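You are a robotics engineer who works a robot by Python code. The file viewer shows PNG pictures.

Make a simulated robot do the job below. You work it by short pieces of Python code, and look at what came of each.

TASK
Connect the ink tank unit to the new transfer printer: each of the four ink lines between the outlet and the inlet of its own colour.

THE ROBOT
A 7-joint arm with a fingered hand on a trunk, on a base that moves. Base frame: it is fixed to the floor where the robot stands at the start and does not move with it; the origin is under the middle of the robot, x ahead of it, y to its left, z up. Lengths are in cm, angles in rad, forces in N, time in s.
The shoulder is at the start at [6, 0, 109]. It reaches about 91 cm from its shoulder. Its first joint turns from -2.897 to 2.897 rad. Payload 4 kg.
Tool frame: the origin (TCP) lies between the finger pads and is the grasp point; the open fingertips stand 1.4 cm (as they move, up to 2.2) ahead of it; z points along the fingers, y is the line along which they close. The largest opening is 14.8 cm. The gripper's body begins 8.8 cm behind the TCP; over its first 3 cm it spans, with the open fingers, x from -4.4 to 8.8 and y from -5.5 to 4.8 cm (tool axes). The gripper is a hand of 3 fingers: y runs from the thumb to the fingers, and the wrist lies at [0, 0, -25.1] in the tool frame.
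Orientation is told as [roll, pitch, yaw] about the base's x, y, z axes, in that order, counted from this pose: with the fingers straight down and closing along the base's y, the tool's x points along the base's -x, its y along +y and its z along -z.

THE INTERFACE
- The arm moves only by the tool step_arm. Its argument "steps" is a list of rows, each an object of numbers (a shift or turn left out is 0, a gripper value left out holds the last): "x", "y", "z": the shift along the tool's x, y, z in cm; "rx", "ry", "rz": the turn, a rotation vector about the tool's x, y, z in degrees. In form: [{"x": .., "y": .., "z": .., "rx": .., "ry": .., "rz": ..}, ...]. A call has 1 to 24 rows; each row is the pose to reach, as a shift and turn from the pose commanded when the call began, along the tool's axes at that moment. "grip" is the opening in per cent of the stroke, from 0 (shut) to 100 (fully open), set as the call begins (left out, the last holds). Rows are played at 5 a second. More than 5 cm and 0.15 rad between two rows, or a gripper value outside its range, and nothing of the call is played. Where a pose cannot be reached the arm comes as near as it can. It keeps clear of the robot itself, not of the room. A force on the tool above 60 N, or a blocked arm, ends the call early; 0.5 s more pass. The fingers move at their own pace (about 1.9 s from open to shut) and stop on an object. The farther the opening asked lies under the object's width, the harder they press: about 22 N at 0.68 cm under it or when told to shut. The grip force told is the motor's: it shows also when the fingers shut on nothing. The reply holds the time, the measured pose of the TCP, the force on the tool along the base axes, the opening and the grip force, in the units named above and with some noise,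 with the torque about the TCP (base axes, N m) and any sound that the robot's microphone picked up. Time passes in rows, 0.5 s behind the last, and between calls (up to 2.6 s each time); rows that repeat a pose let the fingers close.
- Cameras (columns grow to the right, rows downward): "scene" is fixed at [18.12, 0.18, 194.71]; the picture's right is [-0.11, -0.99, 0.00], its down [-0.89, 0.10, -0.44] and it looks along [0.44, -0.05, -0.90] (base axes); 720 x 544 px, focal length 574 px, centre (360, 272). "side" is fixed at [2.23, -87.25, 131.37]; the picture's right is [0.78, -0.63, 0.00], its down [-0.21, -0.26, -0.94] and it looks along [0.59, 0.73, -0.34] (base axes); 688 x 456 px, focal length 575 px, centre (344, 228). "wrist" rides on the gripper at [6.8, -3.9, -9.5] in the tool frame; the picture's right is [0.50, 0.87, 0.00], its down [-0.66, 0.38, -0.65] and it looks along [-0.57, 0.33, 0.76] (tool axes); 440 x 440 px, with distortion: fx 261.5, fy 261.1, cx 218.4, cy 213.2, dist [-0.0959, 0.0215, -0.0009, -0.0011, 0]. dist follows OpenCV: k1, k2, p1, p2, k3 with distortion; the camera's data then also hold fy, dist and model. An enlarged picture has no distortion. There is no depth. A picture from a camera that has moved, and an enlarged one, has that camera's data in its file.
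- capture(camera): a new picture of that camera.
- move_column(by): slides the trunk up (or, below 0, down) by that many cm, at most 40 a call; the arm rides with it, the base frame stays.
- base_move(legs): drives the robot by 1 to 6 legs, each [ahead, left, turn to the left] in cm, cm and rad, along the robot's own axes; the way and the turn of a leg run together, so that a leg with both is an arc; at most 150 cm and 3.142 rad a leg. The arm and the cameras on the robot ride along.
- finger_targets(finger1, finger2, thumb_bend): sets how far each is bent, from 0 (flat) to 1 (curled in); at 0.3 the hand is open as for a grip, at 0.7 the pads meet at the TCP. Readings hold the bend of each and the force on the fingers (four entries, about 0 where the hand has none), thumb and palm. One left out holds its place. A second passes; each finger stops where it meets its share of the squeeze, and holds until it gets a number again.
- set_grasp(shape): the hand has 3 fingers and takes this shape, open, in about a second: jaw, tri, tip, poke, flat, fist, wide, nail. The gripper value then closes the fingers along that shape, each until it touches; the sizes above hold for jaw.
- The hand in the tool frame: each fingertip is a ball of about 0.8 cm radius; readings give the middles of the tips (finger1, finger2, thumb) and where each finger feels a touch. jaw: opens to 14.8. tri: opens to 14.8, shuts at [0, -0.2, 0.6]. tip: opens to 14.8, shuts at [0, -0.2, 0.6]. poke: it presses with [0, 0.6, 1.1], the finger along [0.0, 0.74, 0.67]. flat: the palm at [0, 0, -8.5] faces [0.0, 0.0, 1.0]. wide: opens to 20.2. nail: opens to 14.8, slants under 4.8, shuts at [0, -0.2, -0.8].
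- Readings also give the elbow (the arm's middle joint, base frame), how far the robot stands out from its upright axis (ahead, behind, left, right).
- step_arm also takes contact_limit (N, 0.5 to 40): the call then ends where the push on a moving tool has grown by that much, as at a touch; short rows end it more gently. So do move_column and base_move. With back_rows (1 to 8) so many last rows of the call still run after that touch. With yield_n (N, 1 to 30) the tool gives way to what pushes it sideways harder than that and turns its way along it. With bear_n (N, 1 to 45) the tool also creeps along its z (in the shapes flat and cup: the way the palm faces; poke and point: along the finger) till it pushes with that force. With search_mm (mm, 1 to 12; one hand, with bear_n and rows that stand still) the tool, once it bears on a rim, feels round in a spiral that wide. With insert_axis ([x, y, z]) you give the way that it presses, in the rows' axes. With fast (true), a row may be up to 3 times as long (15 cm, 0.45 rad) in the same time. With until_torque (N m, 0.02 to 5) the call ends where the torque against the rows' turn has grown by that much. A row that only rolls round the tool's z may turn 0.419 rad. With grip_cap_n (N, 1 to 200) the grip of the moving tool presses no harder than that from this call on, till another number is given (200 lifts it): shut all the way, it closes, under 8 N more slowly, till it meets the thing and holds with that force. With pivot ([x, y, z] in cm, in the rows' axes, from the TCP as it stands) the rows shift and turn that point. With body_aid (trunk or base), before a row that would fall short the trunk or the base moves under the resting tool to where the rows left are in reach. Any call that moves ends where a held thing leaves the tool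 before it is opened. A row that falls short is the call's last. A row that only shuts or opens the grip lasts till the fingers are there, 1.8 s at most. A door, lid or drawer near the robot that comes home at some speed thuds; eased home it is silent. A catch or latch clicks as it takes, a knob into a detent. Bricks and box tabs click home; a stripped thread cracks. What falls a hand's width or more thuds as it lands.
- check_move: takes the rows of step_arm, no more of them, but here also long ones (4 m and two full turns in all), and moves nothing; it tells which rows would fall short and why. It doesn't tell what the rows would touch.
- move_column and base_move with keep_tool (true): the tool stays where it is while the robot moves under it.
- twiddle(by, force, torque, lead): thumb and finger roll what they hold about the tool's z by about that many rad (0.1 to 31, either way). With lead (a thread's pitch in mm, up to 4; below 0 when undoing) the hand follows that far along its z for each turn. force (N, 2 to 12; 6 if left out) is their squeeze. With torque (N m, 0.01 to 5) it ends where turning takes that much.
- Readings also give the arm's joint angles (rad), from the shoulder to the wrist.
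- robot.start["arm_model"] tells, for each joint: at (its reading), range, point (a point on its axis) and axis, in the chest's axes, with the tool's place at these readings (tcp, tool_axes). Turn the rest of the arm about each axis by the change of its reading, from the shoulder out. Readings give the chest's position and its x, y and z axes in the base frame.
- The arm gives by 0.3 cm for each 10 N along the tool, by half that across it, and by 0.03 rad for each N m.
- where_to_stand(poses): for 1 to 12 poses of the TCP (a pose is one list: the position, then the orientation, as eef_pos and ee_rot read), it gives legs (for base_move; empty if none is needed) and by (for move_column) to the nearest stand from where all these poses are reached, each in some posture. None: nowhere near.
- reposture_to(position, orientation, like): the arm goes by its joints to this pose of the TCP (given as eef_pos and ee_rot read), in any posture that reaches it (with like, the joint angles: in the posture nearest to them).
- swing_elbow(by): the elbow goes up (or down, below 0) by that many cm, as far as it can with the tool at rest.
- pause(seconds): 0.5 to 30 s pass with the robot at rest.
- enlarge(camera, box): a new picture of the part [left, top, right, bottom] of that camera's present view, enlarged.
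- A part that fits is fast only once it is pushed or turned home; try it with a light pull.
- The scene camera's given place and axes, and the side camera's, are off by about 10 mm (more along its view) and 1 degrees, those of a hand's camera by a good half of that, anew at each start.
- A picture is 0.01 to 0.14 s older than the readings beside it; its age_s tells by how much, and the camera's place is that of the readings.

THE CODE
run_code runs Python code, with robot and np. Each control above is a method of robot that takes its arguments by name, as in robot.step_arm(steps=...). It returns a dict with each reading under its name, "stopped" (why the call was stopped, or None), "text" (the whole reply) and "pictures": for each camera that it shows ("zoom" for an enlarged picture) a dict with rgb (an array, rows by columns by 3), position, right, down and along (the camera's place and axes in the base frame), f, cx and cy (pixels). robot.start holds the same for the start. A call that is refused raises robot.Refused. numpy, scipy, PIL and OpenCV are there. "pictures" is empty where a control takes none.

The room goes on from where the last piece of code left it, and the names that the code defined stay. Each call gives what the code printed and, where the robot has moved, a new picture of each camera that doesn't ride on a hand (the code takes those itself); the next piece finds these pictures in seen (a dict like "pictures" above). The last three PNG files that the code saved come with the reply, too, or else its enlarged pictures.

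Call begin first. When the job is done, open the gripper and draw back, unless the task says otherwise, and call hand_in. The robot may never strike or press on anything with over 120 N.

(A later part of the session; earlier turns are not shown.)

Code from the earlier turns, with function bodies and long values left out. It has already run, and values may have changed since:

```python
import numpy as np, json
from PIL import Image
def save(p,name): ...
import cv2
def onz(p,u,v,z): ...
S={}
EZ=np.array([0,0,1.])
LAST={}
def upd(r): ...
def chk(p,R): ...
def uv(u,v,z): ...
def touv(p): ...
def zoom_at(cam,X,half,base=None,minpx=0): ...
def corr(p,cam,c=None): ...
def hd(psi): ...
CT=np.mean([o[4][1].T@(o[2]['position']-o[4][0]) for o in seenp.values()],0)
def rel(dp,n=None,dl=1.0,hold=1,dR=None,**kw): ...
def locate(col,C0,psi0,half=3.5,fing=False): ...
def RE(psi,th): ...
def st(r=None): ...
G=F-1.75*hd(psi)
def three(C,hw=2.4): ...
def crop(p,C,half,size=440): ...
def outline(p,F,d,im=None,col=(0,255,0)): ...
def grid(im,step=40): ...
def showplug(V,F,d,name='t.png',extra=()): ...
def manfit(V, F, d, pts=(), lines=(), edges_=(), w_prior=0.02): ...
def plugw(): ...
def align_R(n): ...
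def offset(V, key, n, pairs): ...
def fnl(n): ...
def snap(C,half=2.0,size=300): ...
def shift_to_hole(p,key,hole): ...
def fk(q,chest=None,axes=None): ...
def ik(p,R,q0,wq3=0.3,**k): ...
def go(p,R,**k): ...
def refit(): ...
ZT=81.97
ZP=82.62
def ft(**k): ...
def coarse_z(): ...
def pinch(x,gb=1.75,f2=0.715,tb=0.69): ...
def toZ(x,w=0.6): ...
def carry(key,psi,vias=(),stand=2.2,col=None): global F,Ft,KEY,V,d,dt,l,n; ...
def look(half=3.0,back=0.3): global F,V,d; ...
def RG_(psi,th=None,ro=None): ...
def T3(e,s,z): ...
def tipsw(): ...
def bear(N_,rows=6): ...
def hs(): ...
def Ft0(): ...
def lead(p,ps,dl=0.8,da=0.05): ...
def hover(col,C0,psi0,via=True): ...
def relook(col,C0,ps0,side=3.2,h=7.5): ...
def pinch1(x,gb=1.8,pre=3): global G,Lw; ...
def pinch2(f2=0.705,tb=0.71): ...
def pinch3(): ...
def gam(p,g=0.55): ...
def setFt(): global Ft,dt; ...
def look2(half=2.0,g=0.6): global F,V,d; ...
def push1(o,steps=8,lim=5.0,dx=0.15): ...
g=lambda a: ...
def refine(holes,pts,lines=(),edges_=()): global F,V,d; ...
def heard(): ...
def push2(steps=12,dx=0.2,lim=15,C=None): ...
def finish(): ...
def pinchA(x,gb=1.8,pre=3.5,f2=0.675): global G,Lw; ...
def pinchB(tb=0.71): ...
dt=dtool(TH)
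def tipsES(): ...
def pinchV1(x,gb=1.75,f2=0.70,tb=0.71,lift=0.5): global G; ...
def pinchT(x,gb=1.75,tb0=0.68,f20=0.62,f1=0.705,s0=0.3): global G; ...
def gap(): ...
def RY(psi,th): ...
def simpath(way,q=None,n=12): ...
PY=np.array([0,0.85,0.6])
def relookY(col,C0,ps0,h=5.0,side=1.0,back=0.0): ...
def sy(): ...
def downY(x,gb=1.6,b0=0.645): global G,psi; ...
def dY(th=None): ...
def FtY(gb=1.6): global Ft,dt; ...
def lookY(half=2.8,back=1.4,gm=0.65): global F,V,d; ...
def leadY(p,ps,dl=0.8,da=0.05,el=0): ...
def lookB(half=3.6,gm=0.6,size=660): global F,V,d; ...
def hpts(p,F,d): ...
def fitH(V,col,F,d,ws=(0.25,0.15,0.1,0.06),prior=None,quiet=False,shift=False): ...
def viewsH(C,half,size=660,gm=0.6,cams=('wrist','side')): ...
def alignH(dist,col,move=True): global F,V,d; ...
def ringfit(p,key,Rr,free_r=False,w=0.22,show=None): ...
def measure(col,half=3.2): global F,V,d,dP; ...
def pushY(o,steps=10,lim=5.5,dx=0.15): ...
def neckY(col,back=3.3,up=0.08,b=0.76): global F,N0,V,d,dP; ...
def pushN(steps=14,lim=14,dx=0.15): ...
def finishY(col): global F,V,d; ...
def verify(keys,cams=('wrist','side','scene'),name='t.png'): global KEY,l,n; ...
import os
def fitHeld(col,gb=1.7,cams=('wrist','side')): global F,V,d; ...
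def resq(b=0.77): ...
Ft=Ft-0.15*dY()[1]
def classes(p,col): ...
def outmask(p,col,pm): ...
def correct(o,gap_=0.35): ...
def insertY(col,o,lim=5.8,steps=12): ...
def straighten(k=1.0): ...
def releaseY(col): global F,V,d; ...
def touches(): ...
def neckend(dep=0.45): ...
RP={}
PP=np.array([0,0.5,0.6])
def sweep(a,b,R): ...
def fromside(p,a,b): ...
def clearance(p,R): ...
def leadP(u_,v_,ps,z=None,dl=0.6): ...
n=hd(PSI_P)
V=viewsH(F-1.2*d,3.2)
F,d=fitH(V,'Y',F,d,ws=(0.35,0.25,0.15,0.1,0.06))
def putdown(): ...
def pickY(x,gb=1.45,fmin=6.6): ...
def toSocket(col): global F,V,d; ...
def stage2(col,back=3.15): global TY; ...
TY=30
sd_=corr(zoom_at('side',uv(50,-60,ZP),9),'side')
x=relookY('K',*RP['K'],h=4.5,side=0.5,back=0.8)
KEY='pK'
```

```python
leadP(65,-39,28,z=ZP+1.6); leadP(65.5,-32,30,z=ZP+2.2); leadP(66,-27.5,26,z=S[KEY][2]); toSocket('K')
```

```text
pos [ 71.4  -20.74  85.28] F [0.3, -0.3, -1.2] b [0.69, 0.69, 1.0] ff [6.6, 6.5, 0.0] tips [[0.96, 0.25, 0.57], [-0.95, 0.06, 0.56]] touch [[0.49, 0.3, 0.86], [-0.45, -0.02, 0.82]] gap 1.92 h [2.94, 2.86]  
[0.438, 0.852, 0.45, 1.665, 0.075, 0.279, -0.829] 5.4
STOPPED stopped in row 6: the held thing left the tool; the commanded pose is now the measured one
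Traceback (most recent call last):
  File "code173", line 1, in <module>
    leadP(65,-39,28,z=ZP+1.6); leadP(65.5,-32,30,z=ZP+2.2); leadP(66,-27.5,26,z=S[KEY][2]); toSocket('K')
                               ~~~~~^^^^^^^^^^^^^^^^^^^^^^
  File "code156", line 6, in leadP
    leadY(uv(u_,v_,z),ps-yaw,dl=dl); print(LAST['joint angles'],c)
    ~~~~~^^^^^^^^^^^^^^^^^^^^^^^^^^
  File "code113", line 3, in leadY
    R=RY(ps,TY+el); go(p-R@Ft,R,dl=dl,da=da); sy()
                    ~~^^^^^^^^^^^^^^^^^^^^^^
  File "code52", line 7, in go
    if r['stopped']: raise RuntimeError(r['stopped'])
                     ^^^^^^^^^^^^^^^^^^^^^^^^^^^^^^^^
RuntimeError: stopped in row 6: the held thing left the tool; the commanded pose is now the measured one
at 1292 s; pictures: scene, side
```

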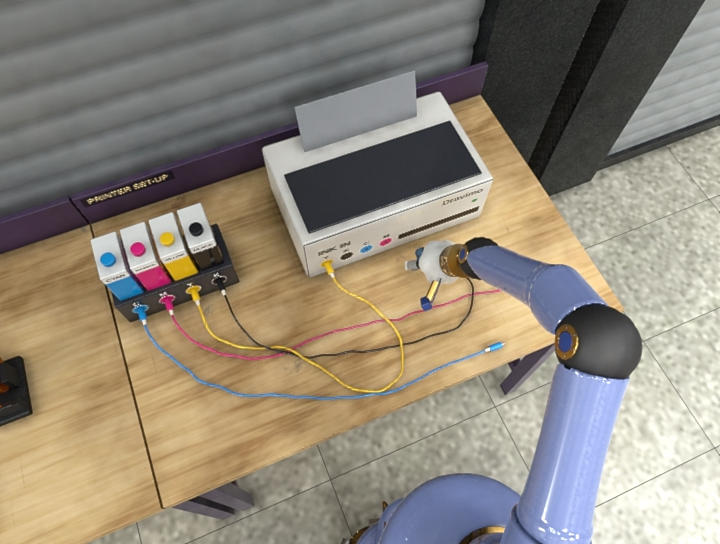

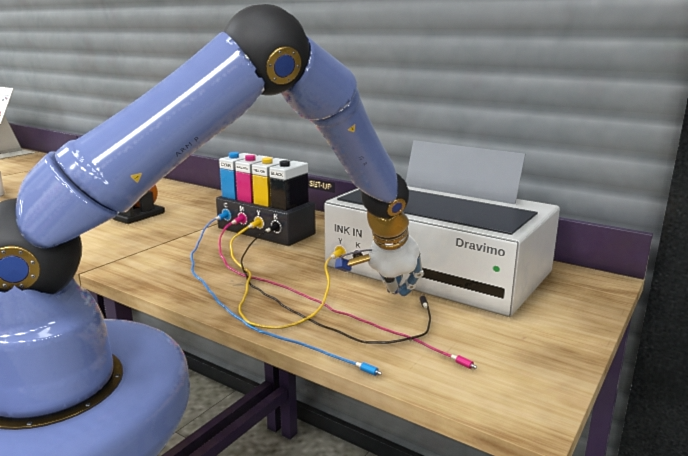

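```python
sy(); rel(2.5*EZ-1.5*n,n=4); ft(finger1=0.62,finger2=0.62)
sd_=corr(zoom_at('side',uv(64,-40,ZP),5),'side'); save(sd_,'sd.png')
s0=corr(seen['side'],'side'); C0,ps0=fromside(s0,(422.5,297.5),(425.5,304.5))
x=relookY('K',C0,45,h=4.5,side=1.0,back=1.5)
```

```text
pos [ 70.89 -18.57  85.45] F [0.8, -0.4, 0.2] b [0.72, 0.71, 1.0] ff [0.1, 0.1, 0.0] tips [[0.51, 0.04, 0.25], [-0.68, 0.14, 0.46]] touch [None, None] gap 1.21 h [3.29, 3.15] STOP stopped in row 6: the held thing left the tool; the commande 
[ 66.92 -40.74  82.62] 54.6
plug K [ 76.99 -20.26  82.38  50.76  -0.  ] iou 0.76 sd [0.03 0.01 0.02 0.19 0.  ]
front at [ 68.25 -40.43  82.62]
at 1298 s; pictures: scene, side, sd.png, w.png, loc.png
```

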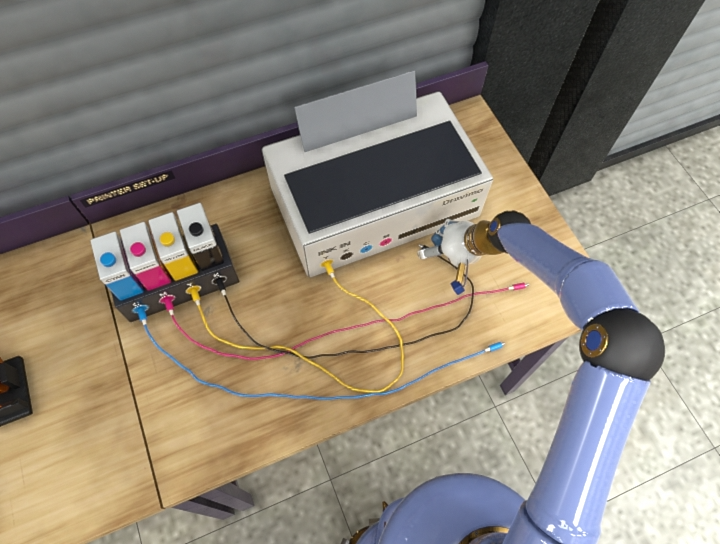

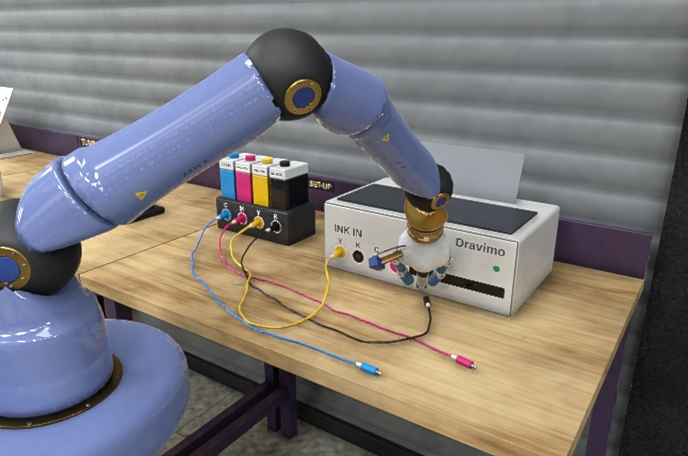

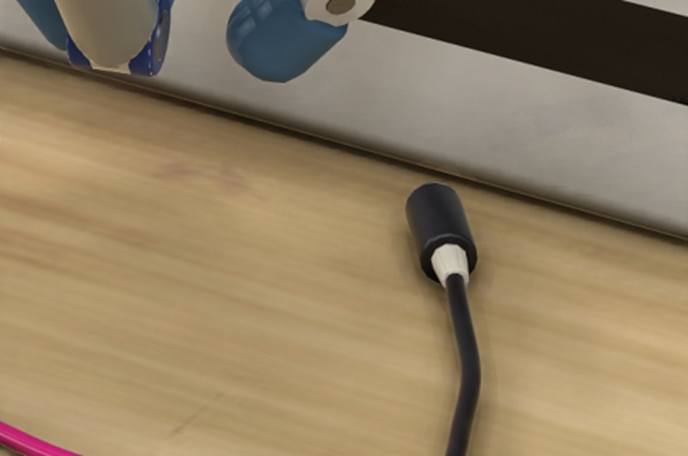

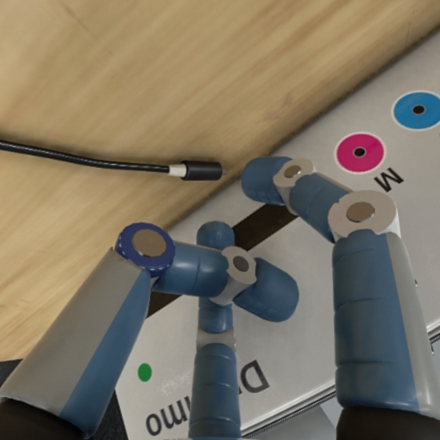

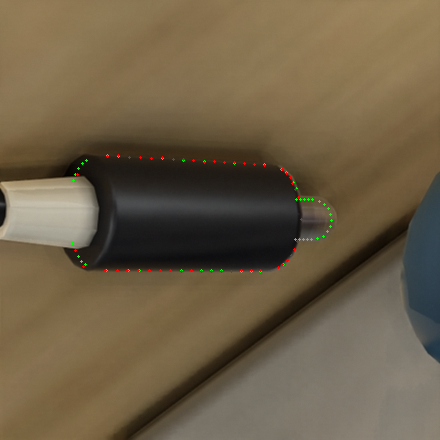

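```python
x2=x.copy(); G0=x[:3]-1.5*hd(x[3]); x2[3]=x[3]-3.5; x2[:3]=G0+1.5*hd(x2[3])
pickY(x2,gb=1.5,fmin=7.0); fitHeld('K',gb=1.5)
```

```text
clear 1.3
pos [ 74.98 -22.4   83.78] F [-0.03, -0.17, 0.11] b [0.64, 0.64, 0.99] ff [0.0, 0.1, 0.0] tips [[1.69, 1.0, 0.64], [-1.68, 0.93, 0.58]] touch [None, None] gap 3.37 h [1.75, 1.77]  
pos [ 75.01 -22.44  82.99] F [0.9, 0.0, -0.1] b [0.64, 0.64, 1.0] ff [0.2, 0.8, 0.1] tips [[1.69, 1.0, 0.64], [-1.6, 1.01, 0.57]] touch [None, [-1.81, 0.52, 1.45]] gap 3.29 h [0.96, 1.03] STOP stopped in row 16: the force on the tool changed by as much  
pos [ 74.99 -22.34  83.47] F [0.82, 0.4, 7.11] b [0.65, 0.68, 1.0] ff [9.7, 5.5, 0.0] tips [[1.34, 0.66, 0.88], [-0.99, 0.5, 0.69]] touch [[1.08, 0.41, 1.32], [-0.48, 0.47, 0.9]] gap 2.34 h [1.07, 1.16]  
pos [ 75.13 -22.22  83.58] F [0.4, 0.49, 1.54] b [0.65, 0.69, 1.0] ff [5.4, 4.2, 0.0] tips [[1.38, 0.49, 0.92], [-0.95, 0.35, 0.61]] touch [[1.03, 0.26, 1.23], [-0.44, 0.33, 0.81]] gap 2.35 h [1.05, 1.26]  
pos [ 75.11 -22.21  83.62] F [0.1, 0.7, 1.2] b [0.65, 0.69, 1.0] ff [4.7, 4.0, 0.0] tips [[1.36, 0.39, 0.91], [-0.95, 0.35, 0.61]] touch [[0.94, 0.19, 1.26], [-0.36, 0.32, 0.74]] gap 2.33 h [1.05, 1.3] STOP stopped in row 4: the force on the tool changed by as much a 
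pos [ 75.12 -22.21  83.63] F [0.17, 0.74, 1.63] b [0.66, 0.7, 1.0] ff [6.1, 6.1, 0.0] tips [[1.3, 0.4, 0.8], [-0.81, 0.23, 0.54]] touch [[0.82, 0.26, 0.98], [-0.28, 0.32, 0.98]] gap 2.13 h [1.16, 1.31]  
pos [ 75.11 -22.32  84.1 ] F [0.06, 0.11, 0.05] b [0.66, 0.7, 1.0] ff [5.2, 5.5, 0.0] tips [[1.3, 0.37, 0.83], [-0.81, 0.23, 0.54]] touch [[0.86, 0.18, 1.03], [-0.35, 0.23, 0.87]] gap 2.13 h [1.59, 1.78]  
pos [ 75.09 -22.24  83.63] F [1.6, -0.7, 1.3] b [0.66, 0.7, 1.0] ff [5.6, 5.8, 0.0] tips [[1.3, 0.37, 0.83], [-0.81, 0.23, 0.54]] touch [[0.78, 0.35, 1.04], [-0.28, 0.18, 0.9]] gap 2.13 h [1.12, 1.31] STOP stopped in row 10: the force on the tool changed by as much  
pos [ 75.11 -22.22  83.63] F [0.3, 0.23, 0.87] b [0.67, 0.71, 1.0] ff [7.0, 7.2, 0.0] tips [[1.23, 0.18, 0.79], [-0.83, 0.12, 0.47]] touch [[0.77, 0.11, 0.9], [-0.34, 0.19, 1.07]] gap 2.09 h [1.06, 1.32]  
pos [ 75.05 -22.38  84.18] F [-0.29, -0.06, -0.12] b [0.67, 0.71, 1.0] ff [6.4, 6.5, 0.1] tips [[1.23, 0.18, 0.79], [-0.74, 0.12, 0.37]] touch [[0.78, 0.13, 0.95], [-0.28, 0.06, 0.94]] gap 2.02 h [1.61, 1.95]  
pos [ 75.08 -22.29  83.72] F [0.0, -0.1, 0.4] b [0.67, 0.71, 1.0] ff [6.4, 7.0, 0.0] tips [[1.23, 0.18, 0.79], [-0.74, 0.12, 0.37]] touch [[0.77, 0.09, 0.92], [-0.19, 0.29, 1.07]] gap 2.02 h [1.15, 1.49] STOP stopped in row 12: the force on the tool changed by as much  
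pos [ 75.07 -22.28  83.69] F [0.17, -0.08, 0.18] b [0.68, 0.71, 1.0] ff [7.8, 7.8, 0.1] tips [[1.17, 0.15, 0.75], [-0.74, 0.12, 0.37]] touch [[0.67, 0.02, 0.94], [-0.23, 0.23, 0.95]] gap 1.95 h [1.14, 1.46]  
pos [ 75.07 -22.26  84.12] F [0.29, -0.15, -0.2] b [0.68, 0.71, 1.0] ff [7.7, 7.8, 0.0] tips [[1.17, 0.15, 0.75], [-0.74, 0.12, 0.37]] touch [[0.74, 0.07, 0.88], [-0.28, 0.11, 0.88]] gap 1.95 h [1.57, 1.89]  
fitH [ 76.27 -20.81  82.91  46.42  -3.19] sd [0.02 0.01 0.02 0.41 0.46] n [26, 26] pin tip (ahead,left,up) [ -2.   -16.95  -3.6 ]
Ft [0.11 1.02 1.98] [-0.01  0.84  0.55]
at 1325 s; pictures: scene, side, t.png, loc.png
```

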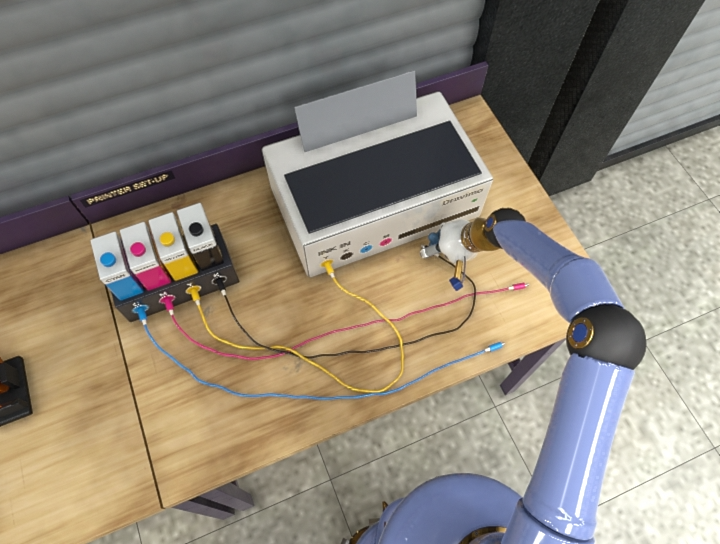

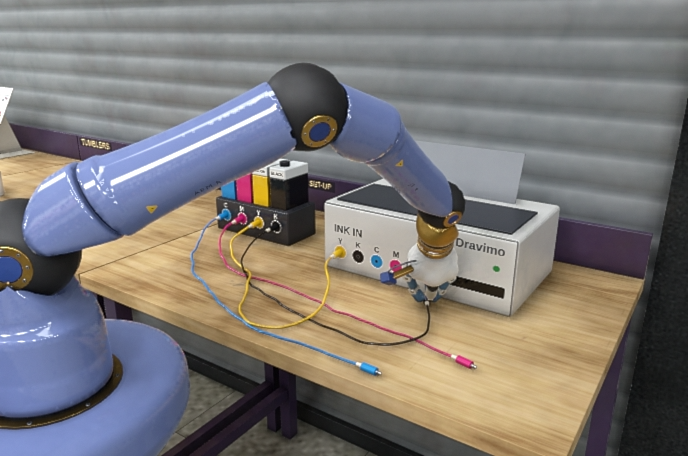

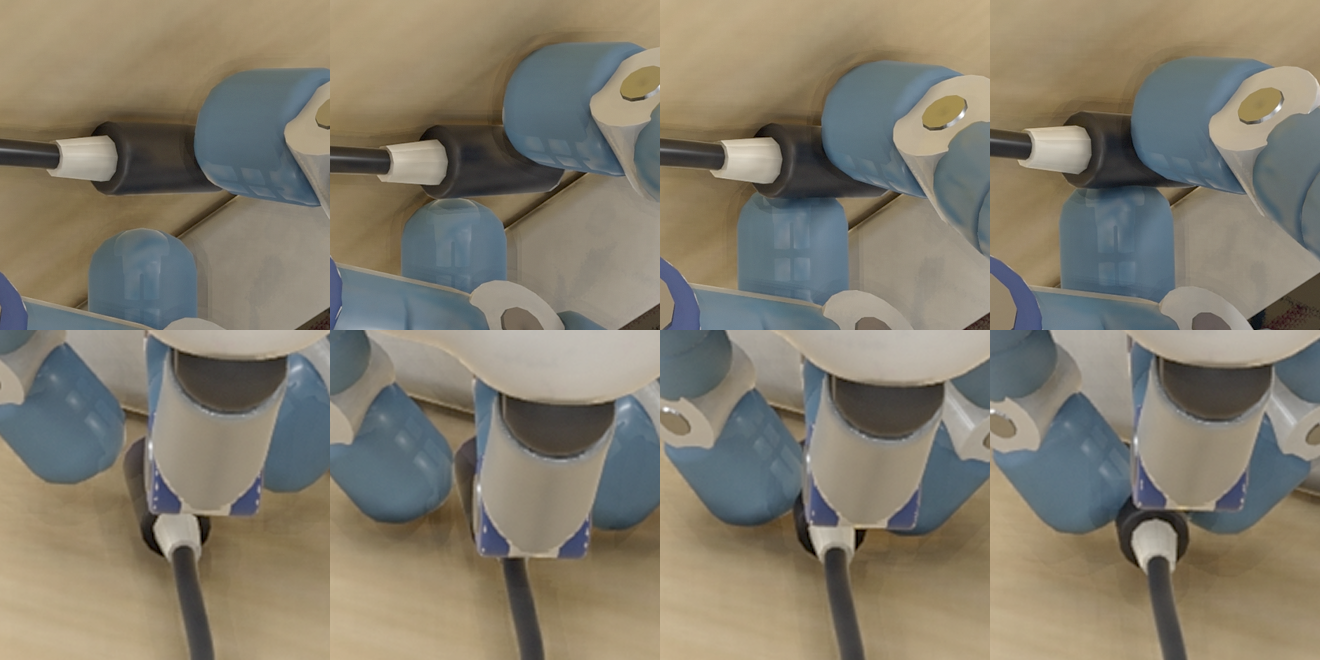

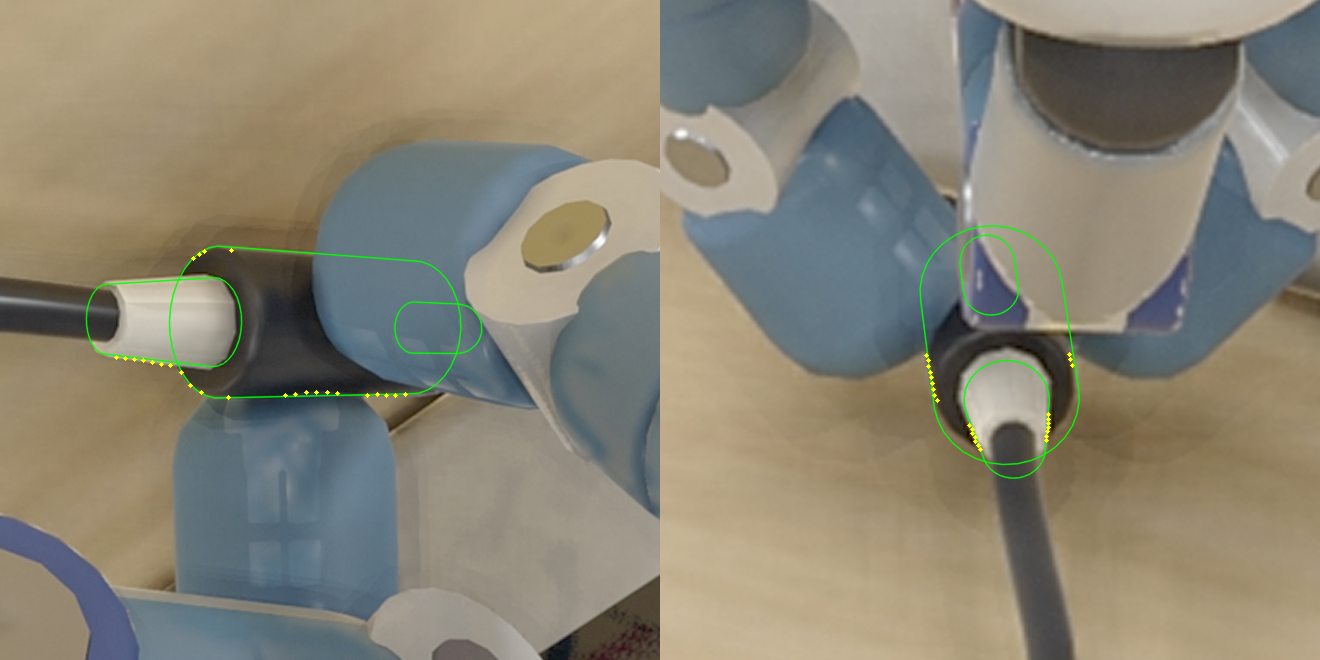

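```python
leadP(66,-37,52,z=ZP+0.5,dl=0.5); leadP(65.5,-31,58,z=ZP+0.5,dl=0.5); leadP(65.5,-26.5,50,z=ZP+0.5,dl=0.5); leadP(66,-27,22,z=ZP+0.6,dl=0.5)
F,d=plugw(); V=viewsH(F-1.2*d,3.2); F,d=fitH(V,'K',F,d,ws=(0.35,0.25,0.15,0.1,0.06)); setFt(); print('Ft',Ft,'tilt',np.degrees(np.arctan2(dt[2],dt[1])).round(1),'yaw',np.degrees(np.arcsin(dt[0])).round(1))
```

```text
pos [ 72.43 -19.35  84.43] F [0.1, -0.3, -0.6] b [0.68, 0.71, 1.0] ff [7.5, 7.6, 0.0] tips [[1.17, 0.15, 0.75], [-0.74, 0.12, 0.37]] touch [[0.74, 0.12, 0.9], [-0.38, 0.08, 0.88]] gap 1.95 h [1.88, 2.2]  
[0.515, 1.007, 0.595, 1.452, -0.033, 0.534, -1.126] 2.6
STOPPED stopped in row 13: the held thing left the tool; the commanded pose is now the measured one
Traceback (most recent call last):
  File "code176", line 1, in <module>
    leadP(66,-37,52,z=ZP+0.5,dl=0.5); leadP(65.5,-31,58,z=ZP+0.5,dl=0.5); leadP(65.5,-26.5,50,z=ZP+0.5,dl=0.5); leadP(66,-27,22,z=ZP+0.6,dl=0.5)
                                      ~~~~~^^^^^^^^^^^^^^^^^^^^^^^^^^^^^
  File "code156", line 6, in leadP
    leadY(uv(u_,v_,z),ps-yaw,dl=dl); print(LAST['joint angles'],c)
    ~~~~~^^^^^^^^^^^^^^^^^^^^^^^^^^
  File "code113", line 3, in leadY
    R=RY(ps,TY+el); go(p-R@Ft,R,dl=dl,da=da); sy()
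                    ~~^^^^^^^^^^^^^^^^^^^^^^
  File "code52", line 7, in go
    if r['stopped']: raise RuntimeError(r['stopped'])
                     ^^^^^^^^^^^^^^^^^^^^^^^^^^^^^^^^
RuntimeError: stopped in row 13: the held thing left the tool; the commanded pose is now the measured one
at 1330 s; pictures: scene, side
```

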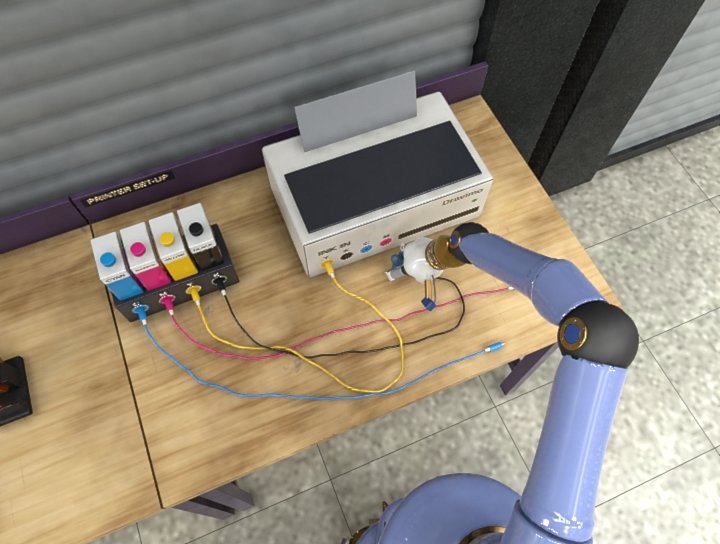

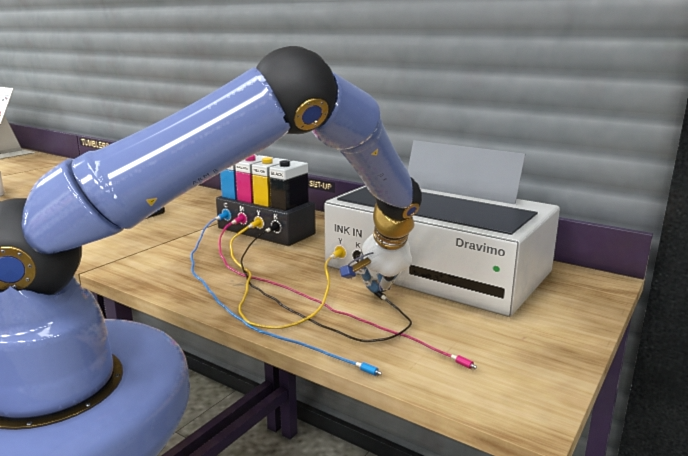

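```python
rel(2.5*EZ-1.0*n,n=4); ft(finger1=0.62,finger2=0.62)
s0=corr(zoom_at('side',uv(64,-33,ZP),5),'side'); save(s0,'sd.png')
x=toZ(locate('K',uv(64.5,-33.5,ZP),70,half=4)); print(touv(x[:3]),x[3]); save(robot.capture(camera='wrist')['pictures']['wrist'],'w.png')
R=RY(x[3],TY); print(clearance(x[:3]-1.5*hd(x[3])-R@PY,R),chk(x[:3]-1.5*hd(x[3])-R@PY,R))
```

```text
plug K [ 73.73 -13.82  82.75  74.8   -0.  ] iou 0.8 sd [0.03 0.01 0.02 0.25 0.  ]
[ 67.37 -33.38  82.62] 74.80089893084832
-0.0 every row is in reach
fingertips at the last pose, as now bent (base frame): [[71.6, -14.6, 82.7], [75.4, -15.6, 82.7], [73.3, -15.9, 87.6]]
at 1332 s; pictures: scene, side, sd.png, loc.png, w.png
```

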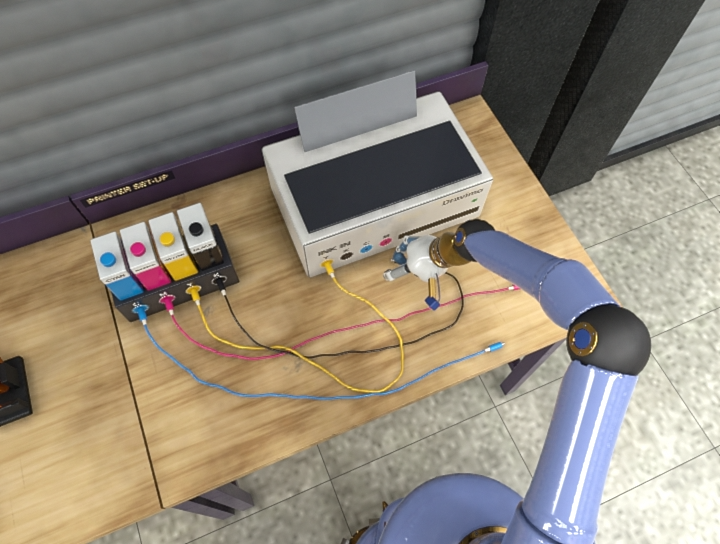

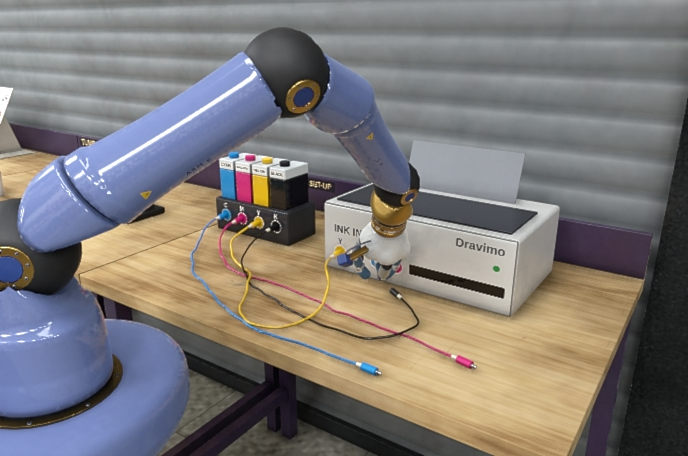

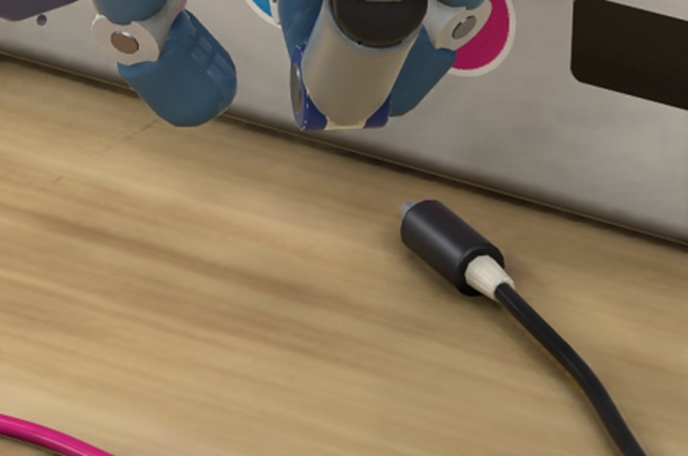

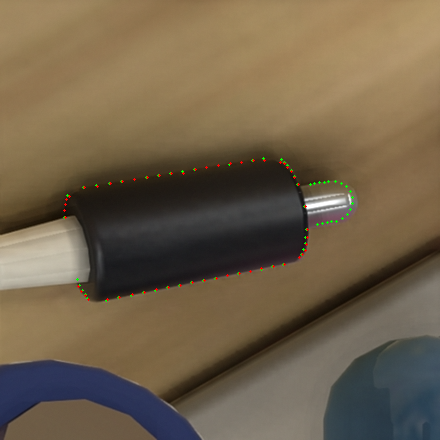

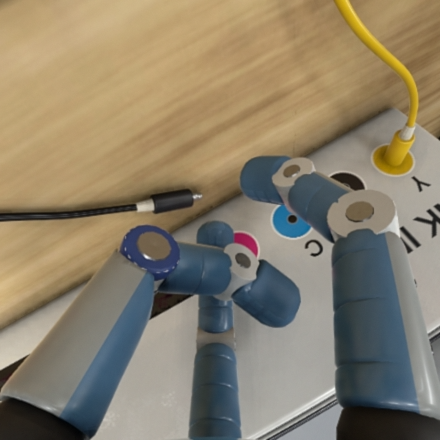

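```python
print([touv(onz(s0,*p,ZT+0.3)) for p in [(503,290),(560,350),(595,390),(635,452)]])
ft(finger1=0.69,finger2=0.69); R=RY(16,25)
go(uv(64,-37,ZT+6)-R@PP,R,dl=1.0,da=0.08)
a=sweep((66.9,-38.3),(59.5,-36.5),R)
ft(finger1=0.62,finger2=0.62); go(uv(60,-35,ZT+6)-RY(45,TY)@PY,RY(45,TY),dl=1.0,da=0.08); upd(robot.pause(seconds=0.5))
b=robot.capture(camera='wrist')['pictures']['wrist']['rgb']; Image.fromarray(np.hstack([a,b])).save('w.png')
s0=corr(zoom_at('side',uv(60,-34,ZP),8),'side'); save(s0,'sd.png')
```

```text
[array([ 66.1 , -36.25,  82.27]), array([ 64.29, -38.7 ,  82.27]), array([ 63.1 , -40.21,  82.27]), array([ 61.15, -42.23,  82.27])]
pos [ 74.03 -18.71  83.32] F [-1.0, 0.2, 0.4] b [0.69, 0.7, 1.0] ff [0.3, 0.0, 0.1] tips [[0.83, 0.54, 0.64], [-0.82, 0.37, 0.52]] touch [[0.85, 0.02, 1.51], None] gap 1.66 h [1.0, 1.04] STOP stopped in row 17: the force on the tool changed by as much  
pos [ 66.46 -19.06  83.76] F [0.1, 0.4, 0.4] b [0.69, 0.69, 1.0] ff [0.1, 0.0, 0.1] tips [[0.93, 0.46, 0.64], [-0.88, 0.57, 0.69]] touch [None, None] gap 1.81 h [1.41, 1.41]
at 1356 s; pictures: scene, side, w.png, sd.png
```

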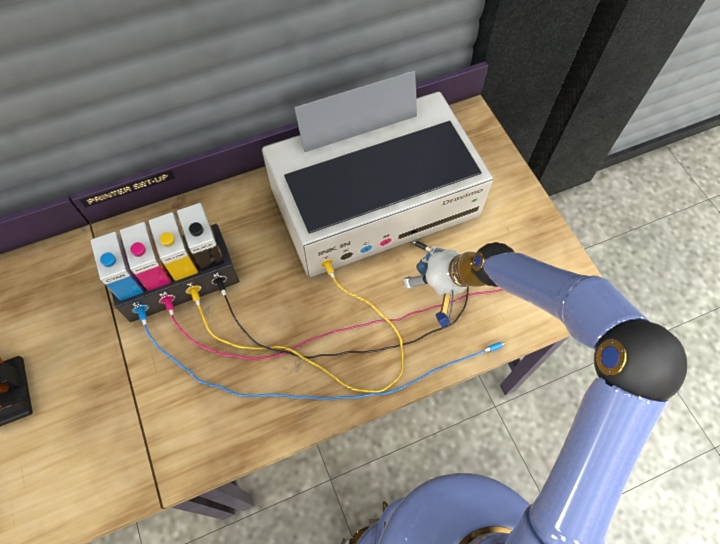

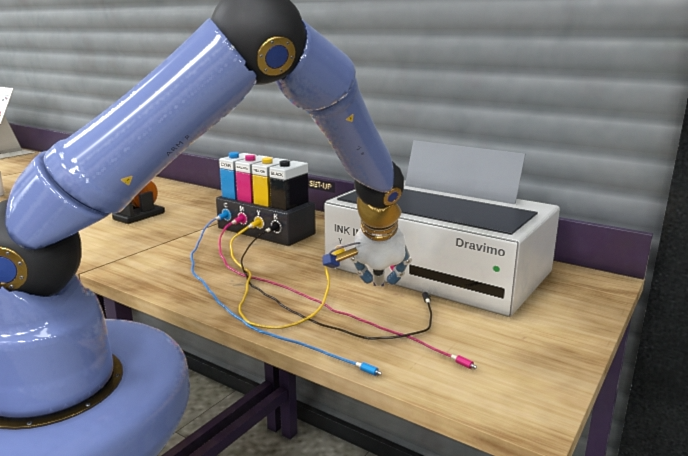

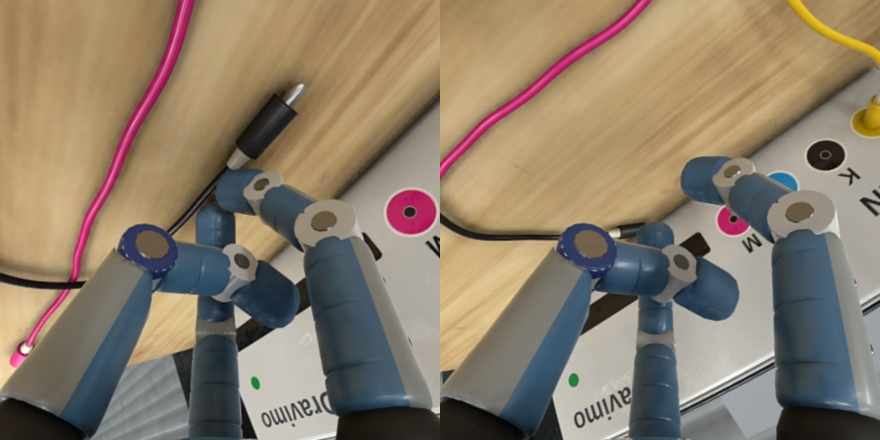

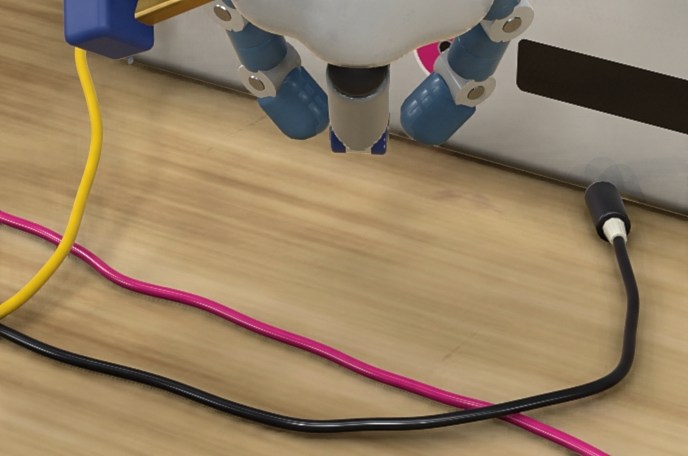

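```python
print([np.round(touv(onz(s0,*p,ZT+0.3))[:2],1).tolist() for p in [(0,328),(150,378),(310,426),(440,421),(540,398),(620,375),(633,300),(618,238)]])
print('M',[np.round(touv(onz(s0,*p,ZT+0.3))[:2],1).tolist() for p in [(200,303),(350,360),(450,397),(600,452)]])
ft(finger1=0.69,finger2=0.69); R=RY(10,25)
go(uv(53,-38,ZT+5)-R@PP,R,dl=1.0,da=0.08)
a=sweep((50.3,-37.3),(44.8,-38.5),R)
ft(finger1=0.62,finger2=0.62); go(uv(58,-38,ZT+6)-RY(35,TY)@PY,RY(35,TY),dl=1.0,da=0.08); upd(robot.pause(seconds=0.5))
b=robot.capture(camera='wrist')['pictures']['wrist']['rgb']; Image.fromarray(np.hstack([a,b])).save('w.png')
s0=corr(zoom_at('side',uv(56,-38,ZP),11),'side'); save(s0,'sd.png')
```

```text
[[49.2, -27.4], [49.3, -33.6], [49.8, -39.5], [52.5, -42.8], [55.7, -44.7], [58.5, -46.1], [63.5, -44.0], [67.5, -41.4]]
M [[54.6, -31.9], [54.2, -38.3], [54.0, -42.3], [53.8, -47.9]]
pose error 0.37 0.13
pos [ 57.95 -22.36  83.34] F [-0.1, 0.2, 0.1] b [0.69, 0.69, 1.0] ff [0.0, 0.1, 0.0] tips [[0.87, 0.45, 0.54], [-0.88, 0.51, 0.63]] touch [None, None] gap 1.75 h [1.08, 1.0] STOP stopped in row 17: the force on the tool changed by as much  
pos [ 52.73 -25.03  83.63] F [0.0, 0.0, 0.5] b [0.69, 0.69, 1.0] ff [0.0, 0.0, 0.0] tips [[1.0, 0.54, 0.55], [-0.8, 0.54, 0.61]] touch [None, None] gap 1.80 h [1.39, 1.32]
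at 1379 s; pictures: scene, side, w.png, sd.png
```

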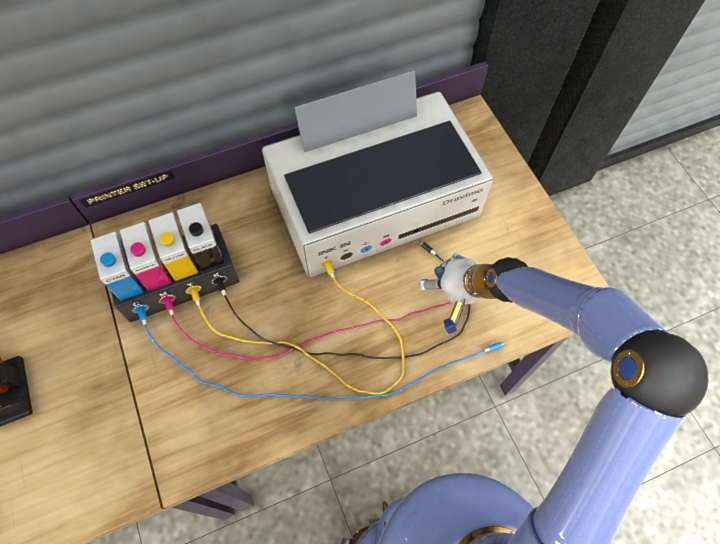

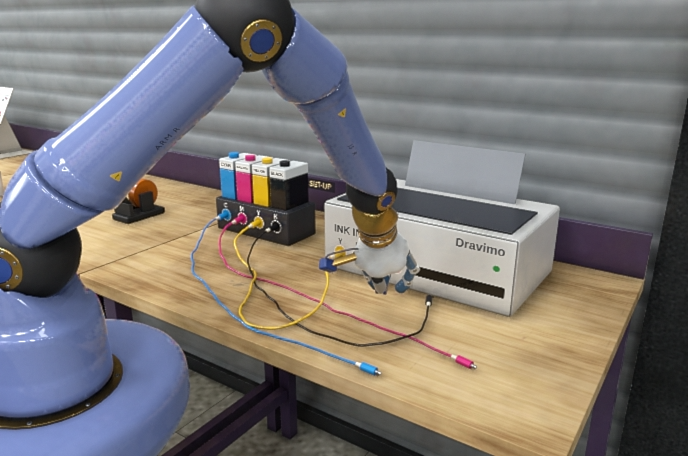

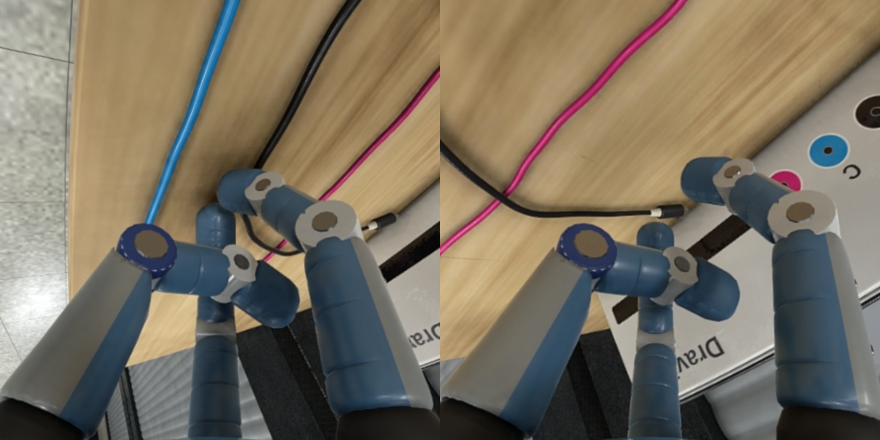

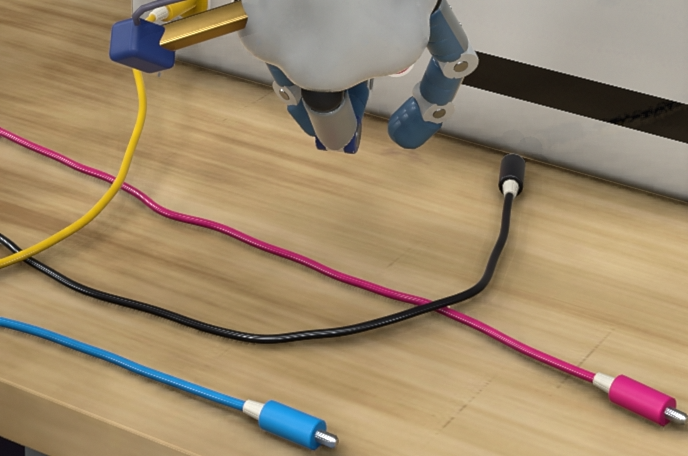

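```python
def clearance(p,R,b=0.645):
    r_=0.85+(0.70-b)*20; tips=[[s*.866*(r_+1.6),.5*(r_+1.6),-0.8] for s in(1,-1)]; kn=[[s*.866*(3.7+r_*.45),.5*(3.7+r_*.45),-3.7] for s in(1,-1)]
    cam=np.array([CT+[a,b_,c] for a in(-2,2) for b_ in(-1.7,1.7) for c in(-1.7,1.7)]+[[0,4.8,-9],[4.4,2.5,-9],[-4.4,2.5,-9]])
    u1=max(touv(p+R@q)[0] for q in cam); u2=max(touv(p+R@np.array(q))[0] for q in tips+kn+[[0,2.55,-3.76]])+1.0
    return round(70.3-max(u1,u2),1)
C0,ps0=fromside(s0,(513,167),(511,183))
x=relookY('K',C0,35,h=4.5,side=1.0,back=2.5)
for ty in (30,35):
  for gb in (1.5,1.7):
    for dy in (0,-5,-10): R=RY(x[3]+dy,ty); print(ty,gb,dy,clearance(x[:3]-gb*hd(x[3])-R@PY,R))
```

```text
[ 67.64 -41.41  82.62] 40.1
plug K [ 77.84 -20.22  82.47  40.4    0.  ] iou 0.75 sd [0.04 0.01 0.03 0.25 0.  ]
front at [ 69.19 -40.61  82.62]
30 1.5 0 0.1
30 1.5 -5 0.3
30 1.5 -10 0.6
30 1.7 0 0.3
30 1.7 -5 0.5
30 1.7 -10 0.8
35 1.5 0 0.2
35 1.5 -5 0.5
35 1.5 -10 0.7
35 1.7 0 0.4
35 1.7 -5 0.7
35 1.7 -10 0.9
at 1383 s; pictures: scene, side, w.png, loc.png
```

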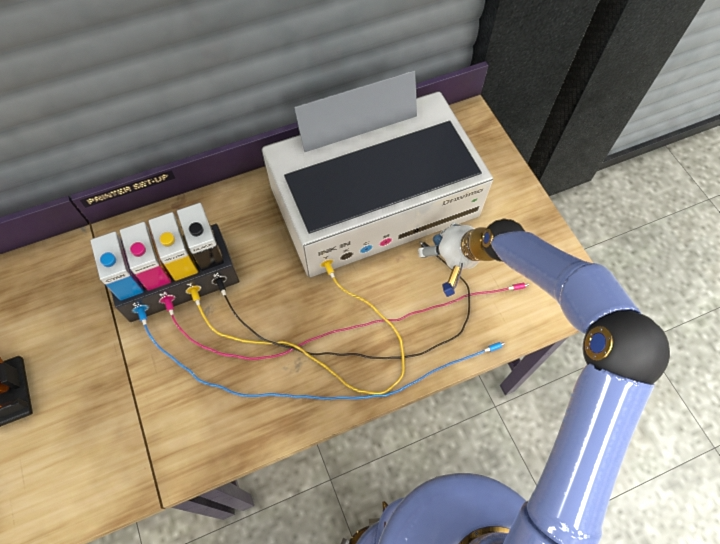

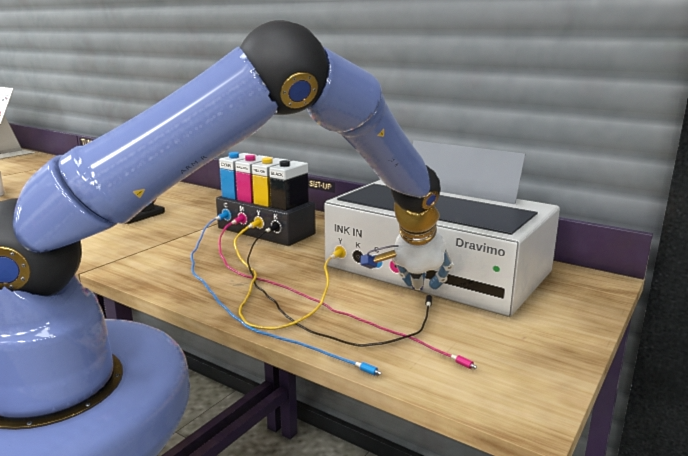

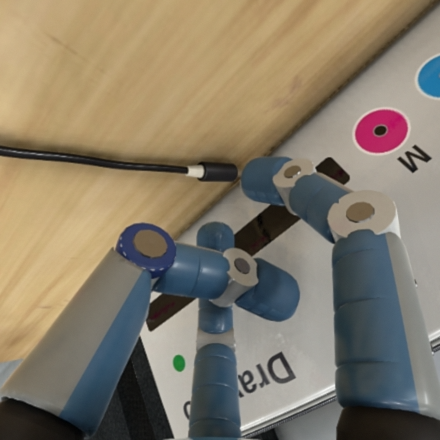

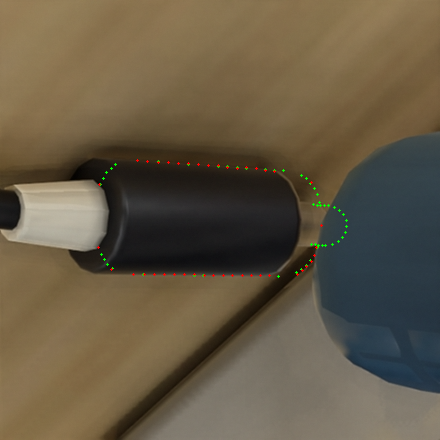

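```python
_cl=classes
def classes(p,col):
    pm,wm=_cl(p,col)
    if col=='K':
        rgb=cv2.GaussianBlur(p.get('raw',p['rgb']),(0,0),1).astype(int); v=rgb.max(2); ch=v-rgb.min(2); pm=(v<90)&(ch<9+0.12*v)
        wm=wm&(v>95)
    return pm,wm
def depth_in():
    tp=np.array(LAST['fingertips']); m=(tp[0]+tp[1])/2; r=Ft-m; a=r@dt; print('pinch %.2f behind the front, axis %.2f under the tips'%(a,np.linalg.norm((r-a*dt)[1:])),'tilt',np.degrees(np.arctan2(dt[2],dt[1])).round(1),'yaw',np.degrees(np.arcsin(dt[0])).round(1))
def pickZ(x,gb=1.45,up=0.2,cmin=0.5):
    R=RY(x[3],TY); c=clearance(x[:3]-gb*hd(x[3])-R@PY,R); print('clear',c)
    if c<cmin: raise RuntimeError('too near')
    ims=downY(x,gb=gb,b0=0.65)
    rel([0,0,up],n=2,hold=3); sy()
    ft(finger1=0.77,finger2=0.77); upd(robot.pause(seconds=0.5)); sy(); ims.append(snap(G,3,330))
    rel([0,0,0.6],n=3,hold=3); sy(); ims.append(snap(G+0.5*EZ,3,330)); Image.fromarray(g(np.hstack(ims))).save('t.png')
x2=x.copy(); G0=x[:3]-(0.3+1.5)*hd(x[3]); x2[3]=x[3]-6; x2[:3]=G0+1.5*hd(x2[3])
pickZ(x2,gb=1.5); fitHeld('K',gb=1.5); depth_in()
```

```text
clear 0.7
pos [ 75.58 -22.03  83.94] F [0.0, -0.4, -0.27] b [0.65, 0.65, 1.0] ff [0.0, 0.0, 0.0] tips [[1.52, 0.91, 0.56], [-1.42, 0.86, 0.56]] touch [None, None] gap 2.94 h [1.94, 1.92]  
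pos [ 75.52 -21.96  83.14] F [-0.8, 0.2, 0.8] b [0.65, 0.65, 1.0] ff [0.8, 0.1, 0.0] tips [[1.52, 0.91, 0.56], [-1.43, 0.78, 0.54]] touch [[1.66, 0.43, 1.49], None] gap 2.95 h [1.14, 1.09] STOP stopped in row 15: the force on the tool changed by as much  
pos [ 75.53 -21.99  83.27] F [0.02, -0.31, 0.27] b [0.65, 0.65, 1.0] ff [0.1, 0.1, 0.0] tips [[1.52, 0.91, 0.56], [-1.51, 0.89, 0.61]] touch [None, None] gap 3.03 h [1.27, 1.22]  
pos [ 75.63 -21.99  83.4 ] F [0.5, 0.43, 2.58] b [0.7, 0.7, 1.0] ff [8.3, 8.1, 0.0] tips [[1.02, 0.32, 0.32], [-1.07, 0.13, 0.28]] touch [[0.59, 0.12, 0.84], [-0.63, 0.06, 0.76]] gap 2.10 h [1.31, 1.25]  
pos [ 75.5 -21.8  83.8] F [-0.05, -0.05, -0.08] b [0.7, 0.7, 1.0] ff [7.3, 7.1, 0.0] tips [[1.02, 0.21, 0.3], [-1.07, 0.13, 0.28]] touch [[0.61, 0.28, 1.0], [-0.59, 0.26, 0.96]] gap 2.09 h [1.67, 1.65]  
fitH [ 76.96 -20.52  83.33  40.26  10.85] sd [0.02 0.01 0.02 0.27 0.52] n [24, 25] pin tip (ahead,left,up) [ -1.22 -16.96  -2.96]
Ft [0.22 1.44 1.37] [0.09 0.94 0.33]
pinch 1.57 behind the front, axis 0.61 under the tips tilt 19.1 yaw 5.4
at 1397 s; pictures: scene, side, t.png, loc.png
```

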